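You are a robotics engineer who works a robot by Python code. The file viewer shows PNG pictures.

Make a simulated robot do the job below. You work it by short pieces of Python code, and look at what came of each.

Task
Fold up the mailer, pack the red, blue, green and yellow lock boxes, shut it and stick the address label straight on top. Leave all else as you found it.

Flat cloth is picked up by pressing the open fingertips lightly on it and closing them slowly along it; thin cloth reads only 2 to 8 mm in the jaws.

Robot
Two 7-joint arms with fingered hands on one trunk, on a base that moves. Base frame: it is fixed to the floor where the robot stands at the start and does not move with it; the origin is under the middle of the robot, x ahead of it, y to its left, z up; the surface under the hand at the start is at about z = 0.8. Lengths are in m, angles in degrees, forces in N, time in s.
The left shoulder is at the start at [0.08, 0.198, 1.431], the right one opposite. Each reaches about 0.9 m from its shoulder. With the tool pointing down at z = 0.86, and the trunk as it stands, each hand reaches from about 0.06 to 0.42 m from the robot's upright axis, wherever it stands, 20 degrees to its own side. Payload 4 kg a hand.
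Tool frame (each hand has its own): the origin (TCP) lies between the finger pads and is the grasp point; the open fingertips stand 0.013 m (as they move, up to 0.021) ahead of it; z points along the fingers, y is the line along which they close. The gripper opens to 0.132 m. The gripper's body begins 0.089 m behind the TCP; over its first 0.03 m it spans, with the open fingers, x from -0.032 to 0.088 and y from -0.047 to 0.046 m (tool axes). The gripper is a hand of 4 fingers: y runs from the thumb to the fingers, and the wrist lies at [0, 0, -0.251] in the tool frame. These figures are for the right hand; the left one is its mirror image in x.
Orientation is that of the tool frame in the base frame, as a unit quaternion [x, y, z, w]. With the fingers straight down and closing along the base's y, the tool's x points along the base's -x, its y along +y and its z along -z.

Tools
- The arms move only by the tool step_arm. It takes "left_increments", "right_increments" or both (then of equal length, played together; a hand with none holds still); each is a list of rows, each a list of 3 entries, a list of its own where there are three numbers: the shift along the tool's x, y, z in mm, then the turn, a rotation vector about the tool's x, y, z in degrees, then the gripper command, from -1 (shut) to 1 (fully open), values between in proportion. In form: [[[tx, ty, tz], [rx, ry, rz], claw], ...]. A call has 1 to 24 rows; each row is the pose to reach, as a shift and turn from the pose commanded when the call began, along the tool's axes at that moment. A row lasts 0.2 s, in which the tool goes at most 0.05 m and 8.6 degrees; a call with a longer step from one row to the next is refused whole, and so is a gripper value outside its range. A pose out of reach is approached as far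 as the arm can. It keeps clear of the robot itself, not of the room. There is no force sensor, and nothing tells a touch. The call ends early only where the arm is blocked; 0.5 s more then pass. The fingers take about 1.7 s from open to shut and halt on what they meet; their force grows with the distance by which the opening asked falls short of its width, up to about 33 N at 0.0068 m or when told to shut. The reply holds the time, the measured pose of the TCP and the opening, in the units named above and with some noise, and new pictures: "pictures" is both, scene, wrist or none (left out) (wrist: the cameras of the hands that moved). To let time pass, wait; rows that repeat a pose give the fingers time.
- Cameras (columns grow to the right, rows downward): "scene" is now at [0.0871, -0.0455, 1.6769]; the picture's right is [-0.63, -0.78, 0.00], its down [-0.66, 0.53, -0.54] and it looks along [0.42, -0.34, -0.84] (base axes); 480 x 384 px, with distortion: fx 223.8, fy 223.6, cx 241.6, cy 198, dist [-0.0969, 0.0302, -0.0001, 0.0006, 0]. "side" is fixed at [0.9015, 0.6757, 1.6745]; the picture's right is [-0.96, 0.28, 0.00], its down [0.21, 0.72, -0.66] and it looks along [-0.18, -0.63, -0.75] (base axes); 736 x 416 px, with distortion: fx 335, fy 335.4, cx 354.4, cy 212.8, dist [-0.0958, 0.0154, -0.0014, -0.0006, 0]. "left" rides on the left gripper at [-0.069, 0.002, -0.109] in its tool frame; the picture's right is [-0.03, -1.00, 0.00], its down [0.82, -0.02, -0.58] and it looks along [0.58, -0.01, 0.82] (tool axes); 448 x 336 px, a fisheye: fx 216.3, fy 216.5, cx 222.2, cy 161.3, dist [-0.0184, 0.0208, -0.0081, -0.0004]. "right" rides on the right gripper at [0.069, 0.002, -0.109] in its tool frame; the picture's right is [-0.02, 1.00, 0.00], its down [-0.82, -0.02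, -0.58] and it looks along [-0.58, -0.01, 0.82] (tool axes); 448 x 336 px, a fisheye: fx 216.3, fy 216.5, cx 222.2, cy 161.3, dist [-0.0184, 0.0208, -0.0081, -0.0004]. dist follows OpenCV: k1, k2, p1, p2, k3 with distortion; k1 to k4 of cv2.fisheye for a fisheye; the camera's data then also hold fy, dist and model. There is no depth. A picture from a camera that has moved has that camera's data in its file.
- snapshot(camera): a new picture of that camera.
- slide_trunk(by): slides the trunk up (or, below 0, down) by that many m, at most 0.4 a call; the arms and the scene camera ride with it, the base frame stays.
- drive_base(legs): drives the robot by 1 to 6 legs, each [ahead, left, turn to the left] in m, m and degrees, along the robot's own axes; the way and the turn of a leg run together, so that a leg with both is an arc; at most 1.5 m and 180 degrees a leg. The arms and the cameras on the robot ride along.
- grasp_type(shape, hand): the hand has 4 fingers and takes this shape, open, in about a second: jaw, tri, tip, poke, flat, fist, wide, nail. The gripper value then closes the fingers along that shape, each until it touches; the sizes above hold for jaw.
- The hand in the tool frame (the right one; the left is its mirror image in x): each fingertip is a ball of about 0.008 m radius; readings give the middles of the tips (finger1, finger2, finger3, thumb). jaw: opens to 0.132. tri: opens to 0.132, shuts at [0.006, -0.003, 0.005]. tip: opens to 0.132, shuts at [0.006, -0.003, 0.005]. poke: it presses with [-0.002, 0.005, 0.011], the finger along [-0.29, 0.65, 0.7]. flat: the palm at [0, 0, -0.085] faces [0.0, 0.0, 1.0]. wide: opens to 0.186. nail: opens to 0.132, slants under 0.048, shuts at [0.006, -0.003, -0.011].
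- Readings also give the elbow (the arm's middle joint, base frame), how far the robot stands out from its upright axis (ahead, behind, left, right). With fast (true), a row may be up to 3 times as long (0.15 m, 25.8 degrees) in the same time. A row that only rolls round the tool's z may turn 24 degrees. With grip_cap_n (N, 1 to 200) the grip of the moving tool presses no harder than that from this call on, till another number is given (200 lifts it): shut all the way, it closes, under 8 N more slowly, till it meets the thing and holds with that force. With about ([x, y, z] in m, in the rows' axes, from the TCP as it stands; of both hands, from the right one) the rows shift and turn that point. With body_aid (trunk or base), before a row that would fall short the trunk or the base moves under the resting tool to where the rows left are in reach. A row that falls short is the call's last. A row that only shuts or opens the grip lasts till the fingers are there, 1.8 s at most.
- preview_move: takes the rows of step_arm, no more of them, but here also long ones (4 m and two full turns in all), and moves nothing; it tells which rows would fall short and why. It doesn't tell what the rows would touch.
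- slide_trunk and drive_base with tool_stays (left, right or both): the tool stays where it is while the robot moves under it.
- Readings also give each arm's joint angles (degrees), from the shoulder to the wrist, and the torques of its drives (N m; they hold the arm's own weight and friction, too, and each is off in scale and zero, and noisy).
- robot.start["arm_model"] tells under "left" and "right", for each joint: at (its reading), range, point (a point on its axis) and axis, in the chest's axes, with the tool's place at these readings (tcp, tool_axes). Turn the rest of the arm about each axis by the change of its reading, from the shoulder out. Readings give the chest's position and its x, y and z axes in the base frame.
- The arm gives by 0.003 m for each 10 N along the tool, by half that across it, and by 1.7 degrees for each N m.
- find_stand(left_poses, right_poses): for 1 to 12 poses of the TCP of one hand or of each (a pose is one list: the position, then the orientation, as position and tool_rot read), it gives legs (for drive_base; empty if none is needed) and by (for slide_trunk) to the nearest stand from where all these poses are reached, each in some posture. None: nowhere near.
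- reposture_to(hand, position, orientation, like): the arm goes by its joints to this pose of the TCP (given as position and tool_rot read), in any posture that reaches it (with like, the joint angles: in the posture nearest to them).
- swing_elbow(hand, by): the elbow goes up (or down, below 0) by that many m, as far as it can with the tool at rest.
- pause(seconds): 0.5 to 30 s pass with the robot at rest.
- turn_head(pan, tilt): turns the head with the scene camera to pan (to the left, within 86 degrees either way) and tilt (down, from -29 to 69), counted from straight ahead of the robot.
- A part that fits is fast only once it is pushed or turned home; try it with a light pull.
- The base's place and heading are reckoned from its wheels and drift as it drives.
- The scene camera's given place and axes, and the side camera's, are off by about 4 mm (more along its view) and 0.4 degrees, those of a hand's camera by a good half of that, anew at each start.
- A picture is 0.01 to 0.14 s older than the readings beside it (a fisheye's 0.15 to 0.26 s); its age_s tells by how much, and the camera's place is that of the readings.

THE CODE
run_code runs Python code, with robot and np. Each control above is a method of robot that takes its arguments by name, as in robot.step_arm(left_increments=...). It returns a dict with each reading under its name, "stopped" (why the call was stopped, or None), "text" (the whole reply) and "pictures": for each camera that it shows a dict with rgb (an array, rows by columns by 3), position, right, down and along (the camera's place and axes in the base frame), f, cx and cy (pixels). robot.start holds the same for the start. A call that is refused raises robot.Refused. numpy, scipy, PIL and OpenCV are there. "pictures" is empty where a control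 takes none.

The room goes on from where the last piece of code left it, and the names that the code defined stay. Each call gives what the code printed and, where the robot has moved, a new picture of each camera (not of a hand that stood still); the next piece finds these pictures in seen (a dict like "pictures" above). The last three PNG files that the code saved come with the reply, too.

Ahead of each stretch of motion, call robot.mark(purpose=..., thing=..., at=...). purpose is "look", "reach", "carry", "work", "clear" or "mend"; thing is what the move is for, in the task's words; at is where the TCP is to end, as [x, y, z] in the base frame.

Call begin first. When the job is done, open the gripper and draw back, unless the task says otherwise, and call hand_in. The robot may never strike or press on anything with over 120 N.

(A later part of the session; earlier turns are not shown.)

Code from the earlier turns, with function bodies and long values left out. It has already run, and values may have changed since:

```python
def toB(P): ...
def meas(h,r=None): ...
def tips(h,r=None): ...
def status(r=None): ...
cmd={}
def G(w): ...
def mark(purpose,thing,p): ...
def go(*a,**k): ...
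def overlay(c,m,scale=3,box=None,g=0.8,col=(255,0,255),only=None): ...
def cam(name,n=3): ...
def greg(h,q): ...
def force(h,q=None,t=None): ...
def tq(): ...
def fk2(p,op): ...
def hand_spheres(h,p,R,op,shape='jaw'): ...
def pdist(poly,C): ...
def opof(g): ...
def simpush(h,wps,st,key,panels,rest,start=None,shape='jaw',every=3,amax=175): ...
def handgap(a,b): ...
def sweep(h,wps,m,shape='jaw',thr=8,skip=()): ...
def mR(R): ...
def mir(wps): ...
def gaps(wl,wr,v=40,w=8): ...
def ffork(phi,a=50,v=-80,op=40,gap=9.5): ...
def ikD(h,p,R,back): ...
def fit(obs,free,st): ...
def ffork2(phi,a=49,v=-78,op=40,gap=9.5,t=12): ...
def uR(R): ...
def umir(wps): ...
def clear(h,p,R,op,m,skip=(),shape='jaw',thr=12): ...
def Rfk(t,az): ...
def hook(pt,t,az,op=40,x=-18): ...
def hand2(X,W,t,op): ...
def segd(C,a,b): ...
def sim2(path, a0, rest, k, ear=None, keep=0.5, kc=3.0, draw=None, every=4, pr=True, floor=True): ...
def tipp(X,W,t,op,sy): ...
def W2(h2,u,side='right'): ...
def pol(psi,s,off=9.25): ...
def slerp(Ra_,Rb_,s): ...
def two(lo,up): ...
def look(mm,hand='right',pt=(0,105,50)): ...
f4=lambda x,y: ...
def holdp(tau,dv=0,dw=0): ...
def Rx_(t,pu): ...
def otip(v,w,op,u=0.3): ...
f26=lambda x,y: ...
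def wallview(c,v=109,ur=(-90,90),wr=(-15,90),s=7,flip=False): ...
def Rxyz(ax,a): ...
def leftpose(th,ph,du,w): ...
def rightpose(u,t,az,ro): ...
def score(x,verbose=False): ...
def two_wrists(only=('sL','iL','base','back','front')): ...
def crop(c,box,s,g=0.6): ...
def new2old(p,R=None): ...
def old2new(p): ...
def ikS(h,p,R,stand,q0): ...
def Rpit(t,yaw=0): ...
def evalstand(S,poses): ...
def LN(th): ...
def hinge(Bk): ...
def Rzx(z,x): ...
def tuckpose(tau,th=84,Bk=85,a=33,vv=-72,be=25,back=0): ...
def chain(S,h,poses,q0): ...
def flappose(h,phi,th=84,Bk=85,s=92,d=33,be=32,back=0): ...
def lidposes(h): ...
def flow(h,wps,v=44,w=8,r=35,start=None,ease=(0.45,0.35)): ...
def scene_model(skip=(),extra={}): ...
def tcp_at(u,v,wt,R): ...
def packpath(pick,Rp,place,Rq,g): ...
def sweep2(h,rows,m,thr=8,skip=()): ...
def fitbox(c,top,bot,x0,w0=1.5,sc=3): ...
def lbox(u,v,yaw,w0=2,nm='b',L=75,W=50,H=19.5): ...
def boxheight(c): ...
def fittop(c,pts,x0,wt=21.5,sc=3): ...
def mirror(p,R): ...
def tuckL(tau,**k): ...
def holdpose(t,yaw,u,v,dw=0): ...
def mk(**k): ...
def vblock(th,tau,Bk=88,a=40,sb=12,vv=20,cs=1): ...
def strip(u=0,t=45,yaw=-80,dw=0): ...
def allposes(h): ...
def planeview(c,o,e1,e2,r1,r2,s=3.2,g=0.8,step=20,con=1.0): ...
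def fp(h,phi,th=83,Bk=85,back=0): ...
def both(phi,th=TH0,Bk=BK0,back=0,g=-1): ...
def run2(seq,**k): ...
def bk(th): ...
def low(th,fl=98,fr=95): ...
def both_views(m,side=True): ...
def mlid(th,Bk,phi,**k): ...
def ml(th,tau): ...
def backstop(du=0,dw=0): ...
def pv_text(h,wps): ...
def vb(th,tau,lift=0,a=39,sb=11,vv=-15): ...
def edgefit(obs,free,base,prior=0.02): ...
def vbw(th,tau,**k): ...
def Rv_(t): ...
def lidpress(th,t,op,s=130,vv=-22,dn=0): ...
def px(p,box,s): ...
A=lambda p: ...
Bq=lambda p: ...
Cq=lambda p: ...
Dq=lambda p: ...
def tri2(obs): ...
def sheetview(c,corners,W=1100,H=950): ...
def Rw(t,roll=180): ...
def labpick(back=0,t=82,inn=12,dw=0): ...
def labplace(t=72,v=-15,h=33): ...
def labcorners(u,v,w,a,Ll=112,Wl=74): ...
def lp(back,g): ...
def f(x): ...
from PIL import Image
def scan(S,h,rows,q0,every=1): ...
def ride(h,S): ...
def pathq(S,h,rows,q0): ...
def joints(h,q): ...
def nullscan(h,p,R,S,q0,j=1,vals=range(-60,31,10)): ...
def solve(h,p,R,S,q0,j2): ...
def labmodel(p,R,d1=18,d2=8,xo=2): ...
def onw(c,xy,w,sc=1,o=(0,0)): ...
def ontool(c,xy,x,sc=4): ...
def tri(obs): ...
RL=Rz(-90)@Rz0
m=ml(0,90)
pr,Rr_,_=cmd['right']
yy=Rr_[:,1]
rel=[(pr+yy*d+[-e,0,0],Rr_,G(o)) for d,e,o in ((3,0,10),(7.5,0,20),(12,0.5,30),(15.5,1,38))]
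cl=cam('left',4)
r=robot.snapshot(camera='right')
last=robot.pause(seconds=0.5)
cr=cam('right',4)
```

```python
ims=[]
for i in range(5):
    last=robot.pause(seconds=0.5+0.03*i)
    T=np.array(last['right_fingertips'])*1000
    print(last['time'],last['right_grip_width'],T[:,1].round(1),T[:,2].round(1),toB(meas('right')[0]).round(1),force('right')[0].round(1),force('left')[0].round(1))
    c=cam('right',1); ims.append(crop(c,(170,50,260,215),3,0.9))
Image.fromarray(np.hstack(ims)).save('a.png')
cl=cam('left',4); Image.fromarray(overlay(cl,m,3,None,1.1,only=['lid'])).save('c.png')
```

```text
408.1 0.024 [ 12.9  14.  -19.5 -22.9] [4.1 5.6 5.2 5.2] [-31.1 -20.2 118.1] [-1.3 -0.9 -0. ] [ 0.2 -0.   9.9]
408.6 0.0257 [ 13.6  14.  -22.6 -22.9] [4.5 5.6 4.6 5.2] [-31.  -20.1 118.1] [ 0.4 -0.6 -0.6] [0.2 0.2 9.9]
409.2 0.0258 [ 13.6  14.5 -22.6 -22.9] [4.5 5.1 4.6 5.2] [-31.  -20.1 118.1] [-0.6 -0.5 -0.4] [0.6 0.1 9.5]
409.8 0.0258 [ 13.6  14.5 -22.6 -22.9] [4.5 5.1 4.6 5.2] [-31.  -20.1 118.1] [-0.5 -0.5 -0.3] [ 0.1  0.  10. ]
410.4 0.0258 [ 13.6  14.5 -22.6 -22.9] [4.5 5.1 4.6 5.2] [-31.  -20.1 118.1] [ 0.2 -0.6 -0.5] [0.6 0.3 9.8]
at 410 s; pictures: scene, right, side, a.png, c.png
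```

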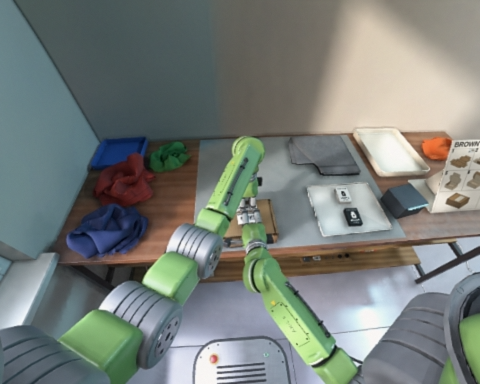

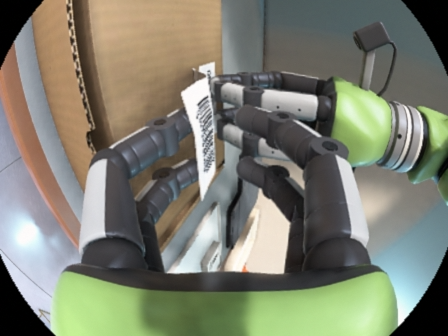

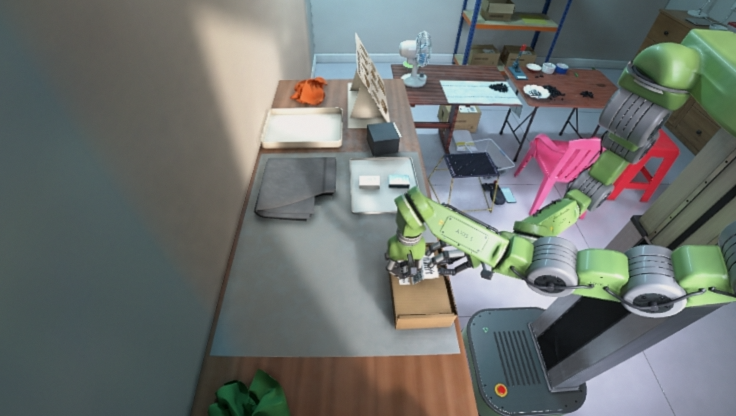

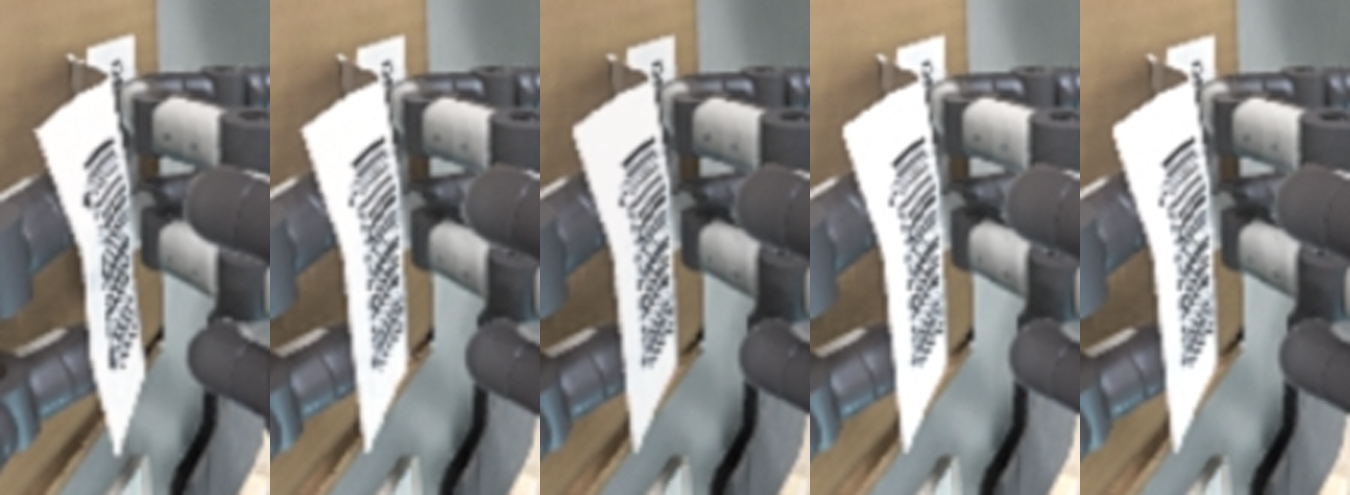

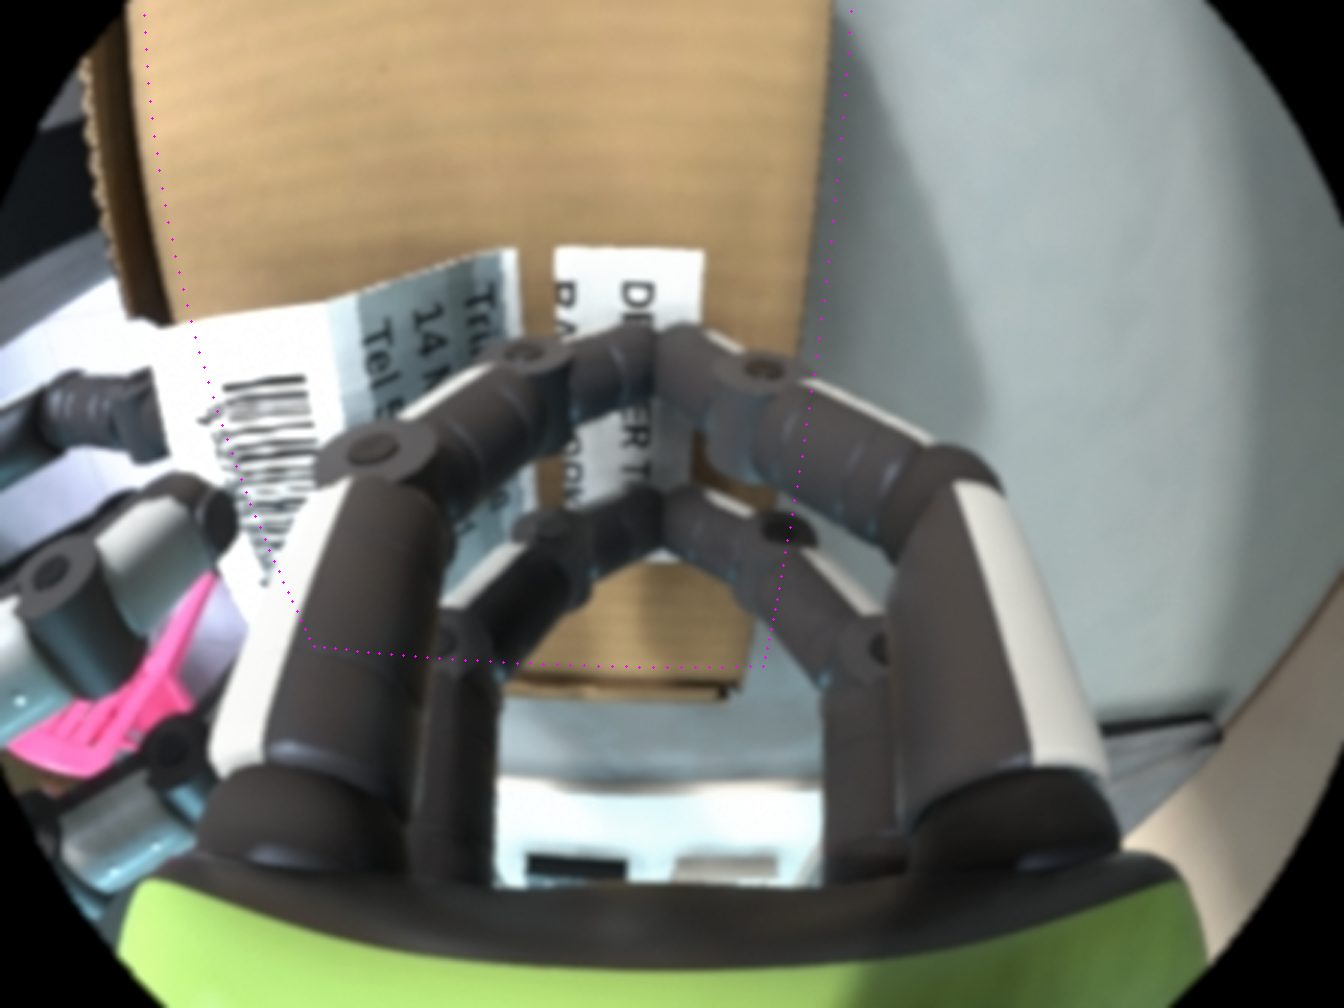

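```python
pr,Rr_,gg=cmd['right']
rel=[(pr+[-4,0,0],Rr_,gg),(pr+[-9,0,0],Rr_,gg),(pr+[-14,0,0],Rr_,gg)]
mark('clear','address label',rel[-1][0])
go(right=rel,v=50)
print(force('left'),force('right')); print(last['right_fingertips']); print(tips('right').round(1))
cl=cam('left',4); cr=cam('right',4)
Image.fromarray(overlay(cr,m,4,(0,0,330,250),0.8,only=['lid'])).save('b.png')
Image.fromarray(overlay(cl,m,3,None,1.1,only=['lid'])).save('c.png')
```

```text
right cmd [-44.9 -19.  116.8] err [ 1.2 -1.3 -0.1] [ 0.2 -0.1 -0. ] w 0.0257 q [-34.6, -47.7, 51.8, 93.6, 120.7, 51.6, -143.2]
(array([-2.8, -0.5, 10.9]), array([ 0.05, -0.14,  0.  ])) (array([ 5. , -1.9, -2.9]), array([ 0.02, -0.06,  0.14]))
[[0.0184, 0.0136, 0.0045], [-0.0179, 0.0145, 0.0051], [-0.0182, -0.0245, 0.0064], [0.0181, -0.0252, 0.0061]]
[[-34.3  -1.9 127.5]
 [-33.4 -38.2 128. ]
 [-47.4 -38.4  91.6]
 [-47.9  -2.1  91.2]]
at 412 s; pictures: scene, right, side, b.png, c.png
```

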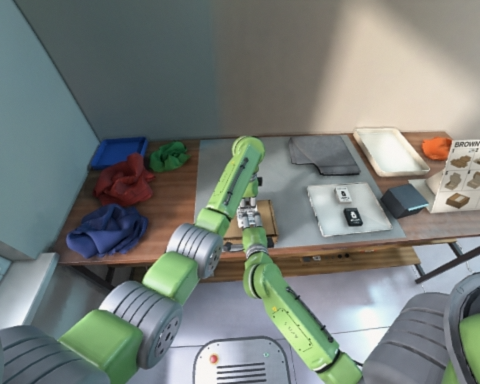

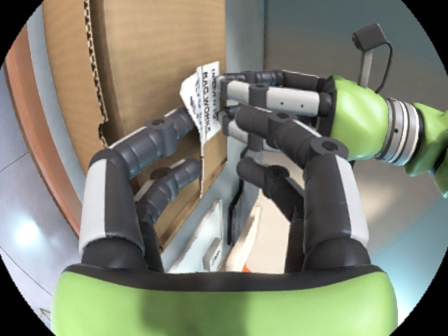

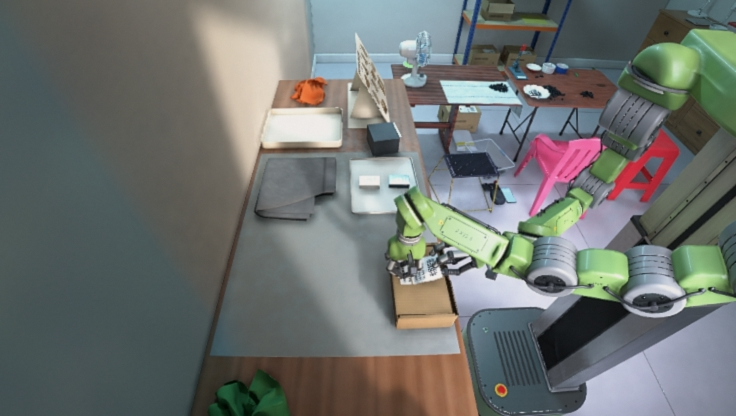

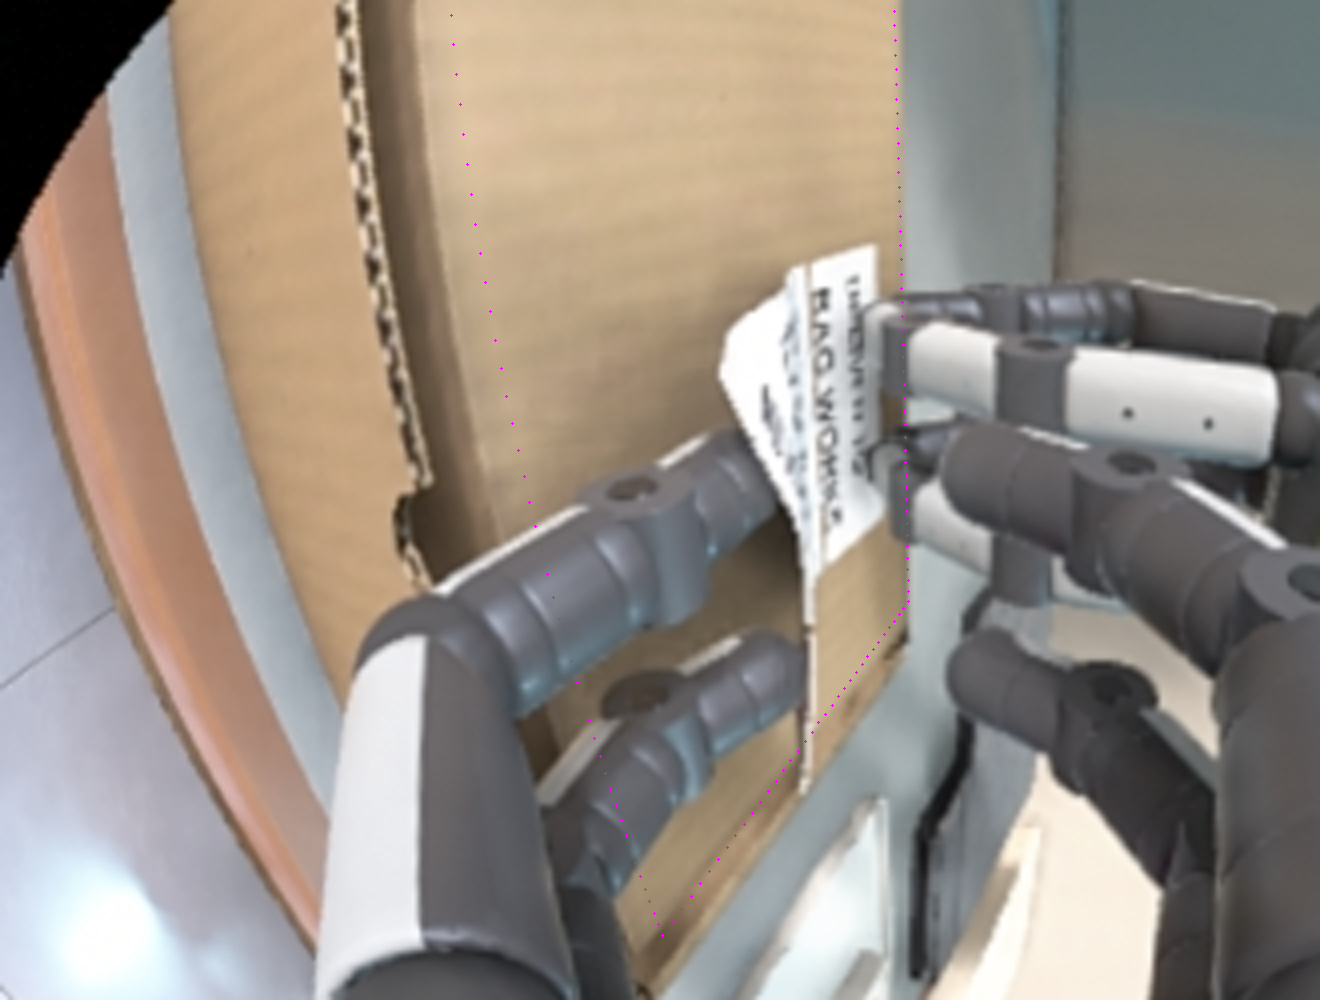

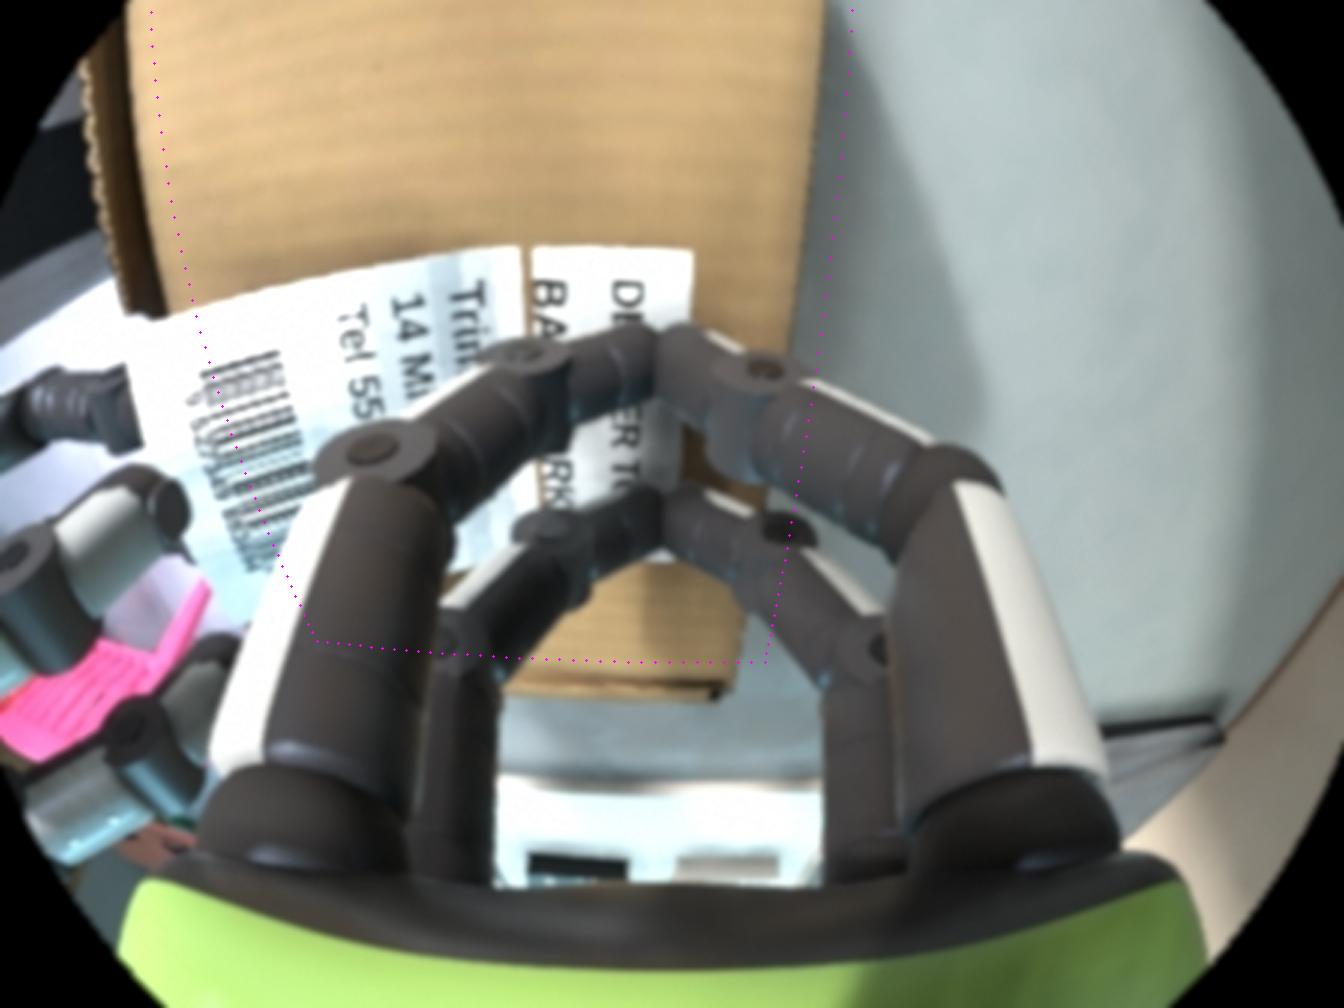

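```python
pr,Rr_,gg=cmd['right']
rel=[(pr+[5,0,1],Rr_,G(44)),(pr+[9,0,4],Rr_,G(52)),(pr+[11,0,7],Rw(68),G(56))]
print([handgap((meas_l:=toB(meas('left')[0]),RL,0),(a[0],a[1],opof(a[2])))[0] for a in rel]); sweep2('right',[tuple(cmd['right'])]+rel,m,4)
mark('mend','address label',rel[-1][0])
go(right=rel,v=50)
T=np.array(last['right_fingertips'])*1000; print(last['time'],T[:,1].round(1),T[:,2].round(1))
print(force('left'),force('right')); print(tips('right').round(1))
cl=cam('left',4); cr=cam('right',4)
Image.fromarray(overlay(cr,m,4,(0,0,330,250),0.8,only=['lid'])).save('b.png')
Image.fromarray(overlay(cl,m,3,None,1.1,only=['lid'])).save('c.png')
```

```text
[17, 13, 11]
right [-42. -19. 117.] {'front': (3, 'f+1-1_1'), 'lid': (3, 'f+1-1_0'), 'tuck': (3, 'f+1-1_0')}
right [-40. -19. 118.] {'front': (4, 'f+1-1_1'), 'lid': (3, 'f+1-1_1'), 'tuck': (3, 'f+1-1_1')}
right [-38. -19. 119.] {'front': (3, 'f+1-1_1'), 'lid': (2, 'f+1-1_0'), 'tuck': (2, 'f+1-1_0')}
right [-36. -19. 121.] {'lid': (3, 'f+1-1_1'), 'tuck': (3, 'f+1-1_1')}
right [-35. -19. 122.] {'lid': (2, 'f+1-1_1'), 'tuck': (2, 'f+1-1_1')}
right [-34. -19. 124.] {'lid': (4, 'f+1-1_1'), 'tuck': (4, 'f+1-1_1')}
right cmd [-33.9 -19.  123.8] err [-0.2 -0.9  1.6] [ 0.2  0.  -0.1] w 0.0603 q [-33.6, -46.6, 52.3, 93.0, 121.5, 50.9, -144.2]
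412.7 [ 35.   34.9 -40.2 -40.5] [4.6 6.2 5.1 5.5]
(array([-0.3, -0.5, 10.3]), array([-0.09,  0.05,  0.02])) (array([-0.7, -0.1,  0.1]), array([-0.02,  0.1 , -0.05]))
[[-16.7  -1.6 156.2]
 [-15.3 -38.2 155.4]
 [-44.5 -38.1  86.2]
 [-44.2  -2.   85.9]]
at 413 s; pictures: scene, right, side, b.png, c.png
```

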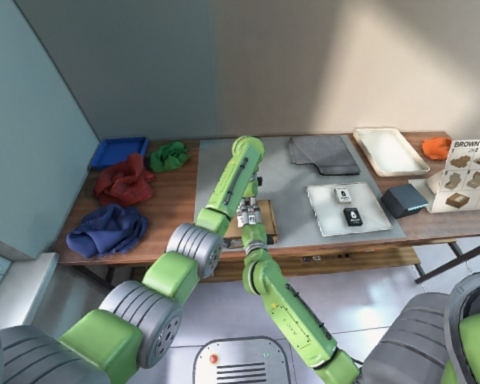

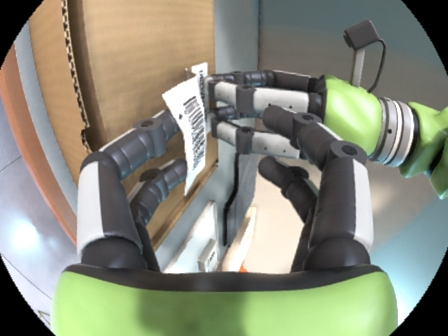

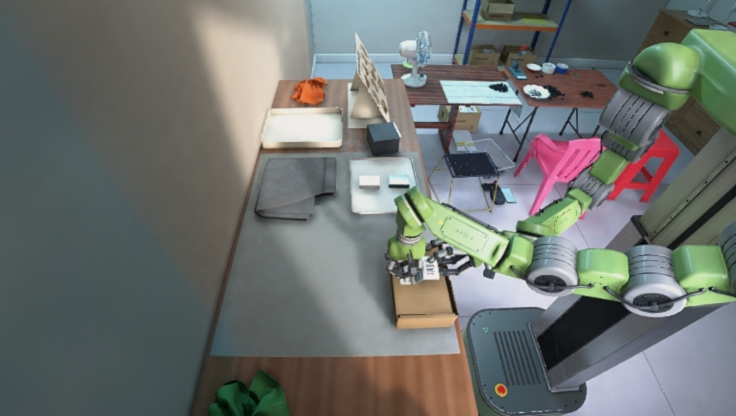

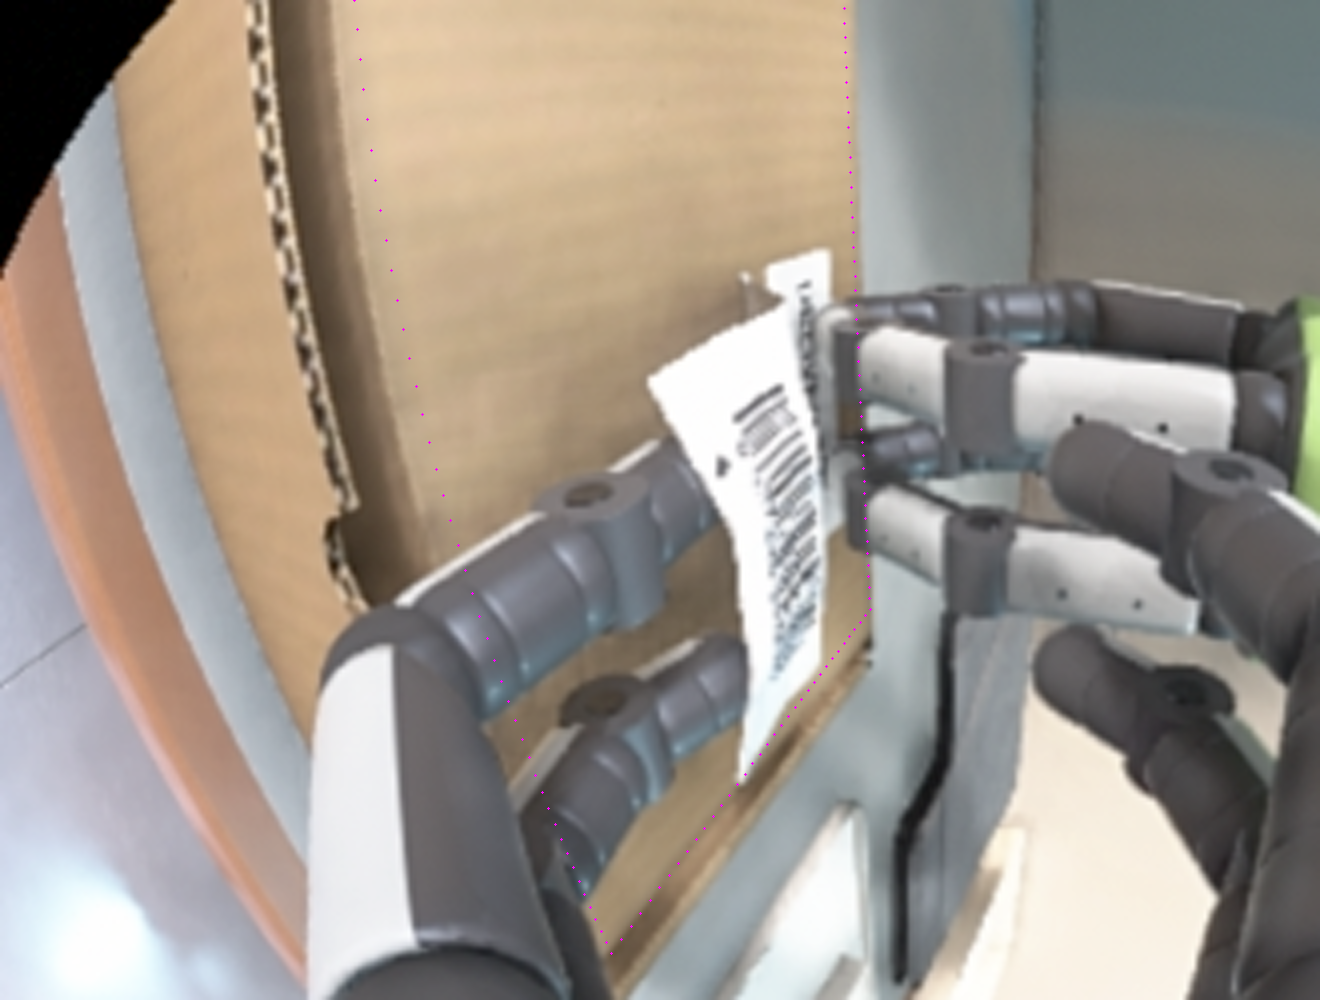

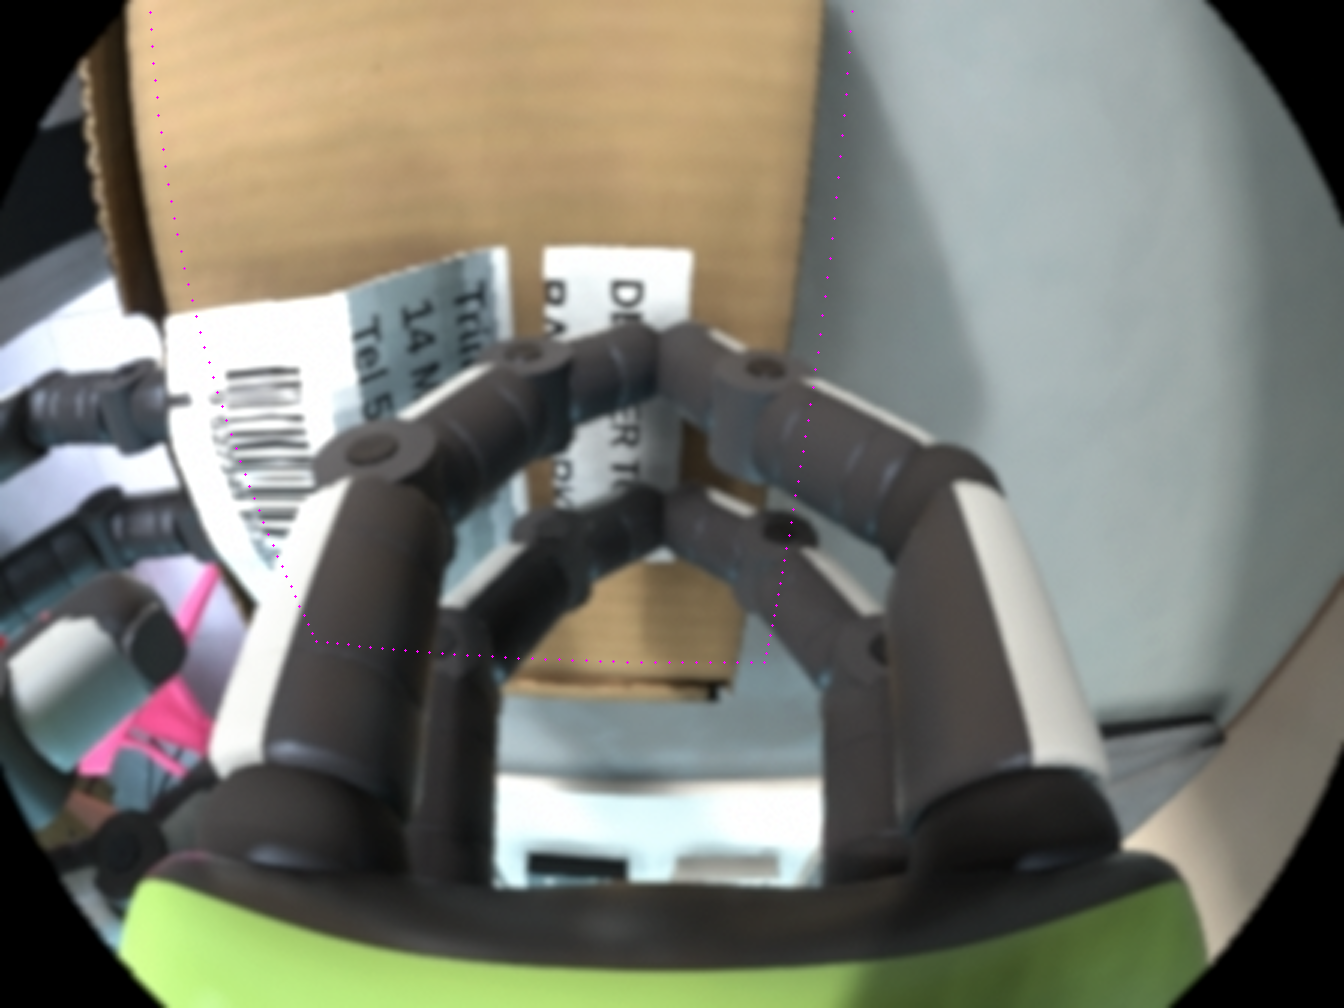

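```python
P=[tri([(cr,a,4),(cl,b,3)]) for a,b in (((650,378),(166,317)),((790,303),(345,293)),((745,273),(505,248)),((830,250),(692,250)))]
print(np.round(P,1),[round(np.linalg.norm(b-a),1) for a,b in zip(P[:-1],P[1:])])
cd=cam('side',8)
Image.fromarray(crop(cr,(150,55,235,205),8,1.3)).save('a.png')
Image.fromarray(crop(cl,(0,70,200,230),6,1.3)).save('b.png')
Image.fromarray(crop(cd,(385,240,480,300),12,1.0)).save('c.png')
```

```text
[[-47.8  17.2  97.9]
 [ -6.1  17.5  96.8]
 [ 17.3  17.8  74. ]
 [ 52.7  17.2  76.1]] [np.float64(41.7), np.float64(32.7), np.float64(35.4)]
at 413 s; pictures: a.png, b.png, c.png
```

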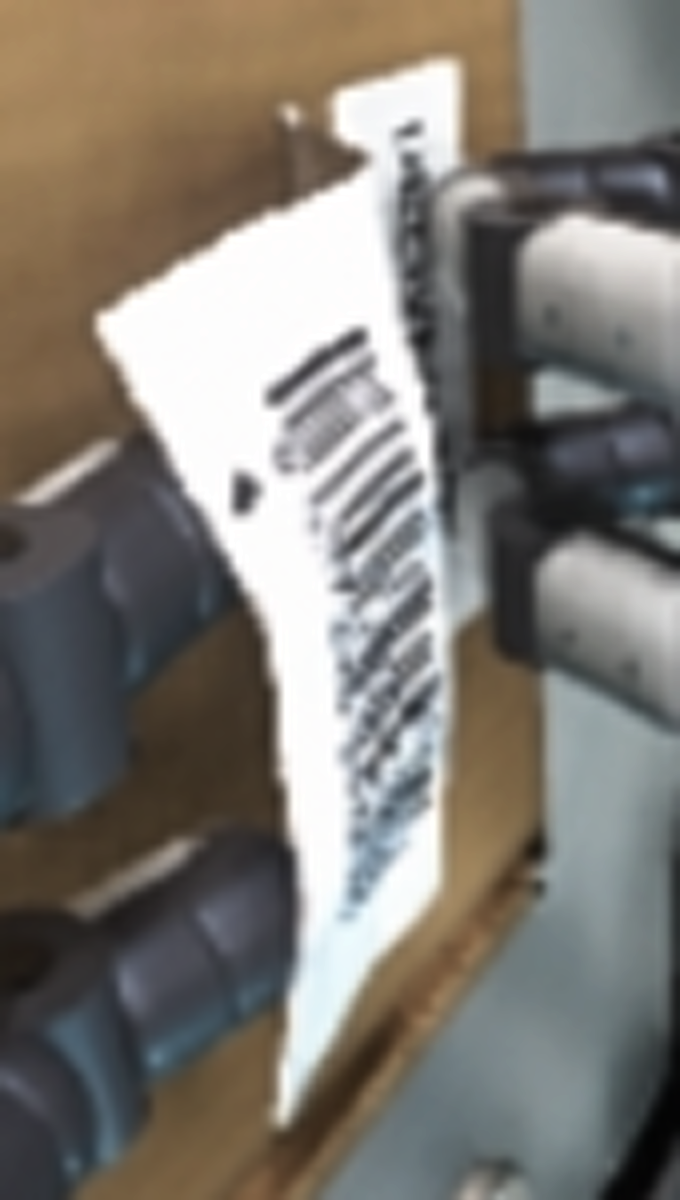

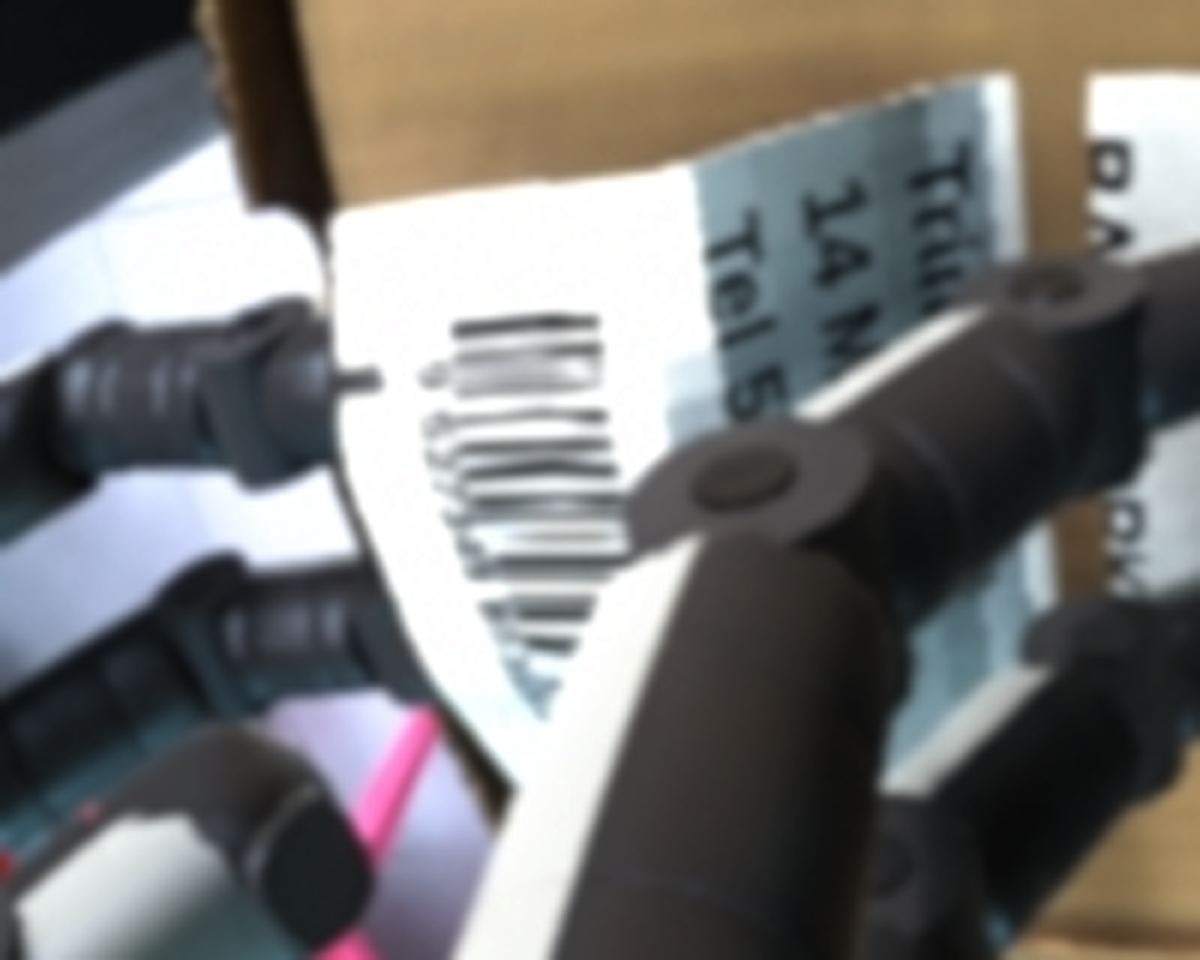

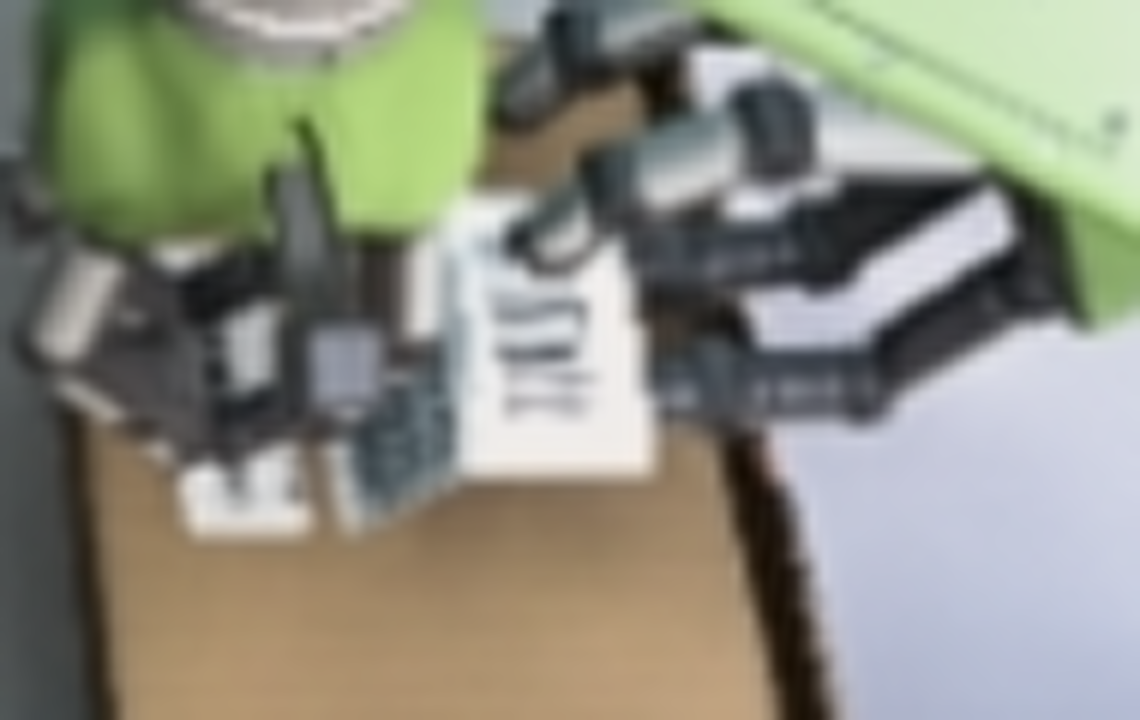

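```python
pp=np.array([49,-19.5,71.5])
mark('work','address label',pp)
go(left=[([49,-19.5,76],RL,-1),([49,-19.5,73.5],RL,-1),(pp,RL,-1)],v=50)
print(force('left'),force('right')); print(tips('left').round(1))
c0=cam('left',2)
pr,Rr_,gg=cmd['right']
rel=[(pr+[-4,0,0],Rr_,gg),(pr+[-8,0,0],Rr_,gg),(pr+[-11,0,0],Rr_,gg),(pr+[-14,0,0],Rr_,gg)]
mark('mend','address label',rel[-1][0])
go(right=rel,v=50)
T=np.array(last['right_fingertips'])*1000; print(last['time'],T[:,1].round(1),T[:,2].round(1))
print(force('left'),force('right')); print(tips('right').round(1))
cl=cam('left',4); cr=cam('right',4)
Image.fromarray(overlay(c0,m,3,None,1.1,only=['lid'])).save('a.png')
Image.fromarray(overlay(cr,m,4,(0,0,330,250),0.8,only=['lid'])).save('b.png')
Image.fromarray(overlay(cl,m,3,None,1.1,only=['lid'])).save('c.png')
```

```text
left cmd [ 49.  -19.5  71.5] err [ 0.7 -1.6 12.5] [ 0.1 -0.6 -0.1] w 0.0 q [-26.4, 39.0, 20.5, 43.1, 45.3, -127.9, -106.4]
(array([-3.1,  0.7, 21.9]), array([-0.08,  0.07, -0.05])) (array([ 1.8, -1.7, -1.5]), array([ 0.08, -0.06,  0.14]))
[[ 43.4  -3.   79. ]
 [ 44.9 -39.2  79.3]
 [ 55.7 -39.6  79.3]
 [ 54.5  -3.6  78.9]]
right cmd [-47.9 -19.  123.8] err [ 1.1 -1.2  0. ] [ 0.2 -0.3 -0.1] w 0.0186 q [-35.0, -47.3, 50.0, 96.0, 119.9, 52.1, -143.2]
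415.1 [ 12.9  13.6 -21.8 -21.4] [5.8 4.9 6.2 5.3]
(array([-7.2,  0.7, 23.1]), array([ 0.03, -0.03,  0.04])) (array([ 9.7, -0.2, -5.2]), array([-0.  , -0.03,  0.03]))
[[-36.7  -1.9 133.7]
 [-37.3 -38.3 134.6]
 [-49.2 -37.9 101.2]
 [-49.8  -2.4 102. ]]
at 415 s; pictures: scene, right, side, a.png, b.png, c.png
```

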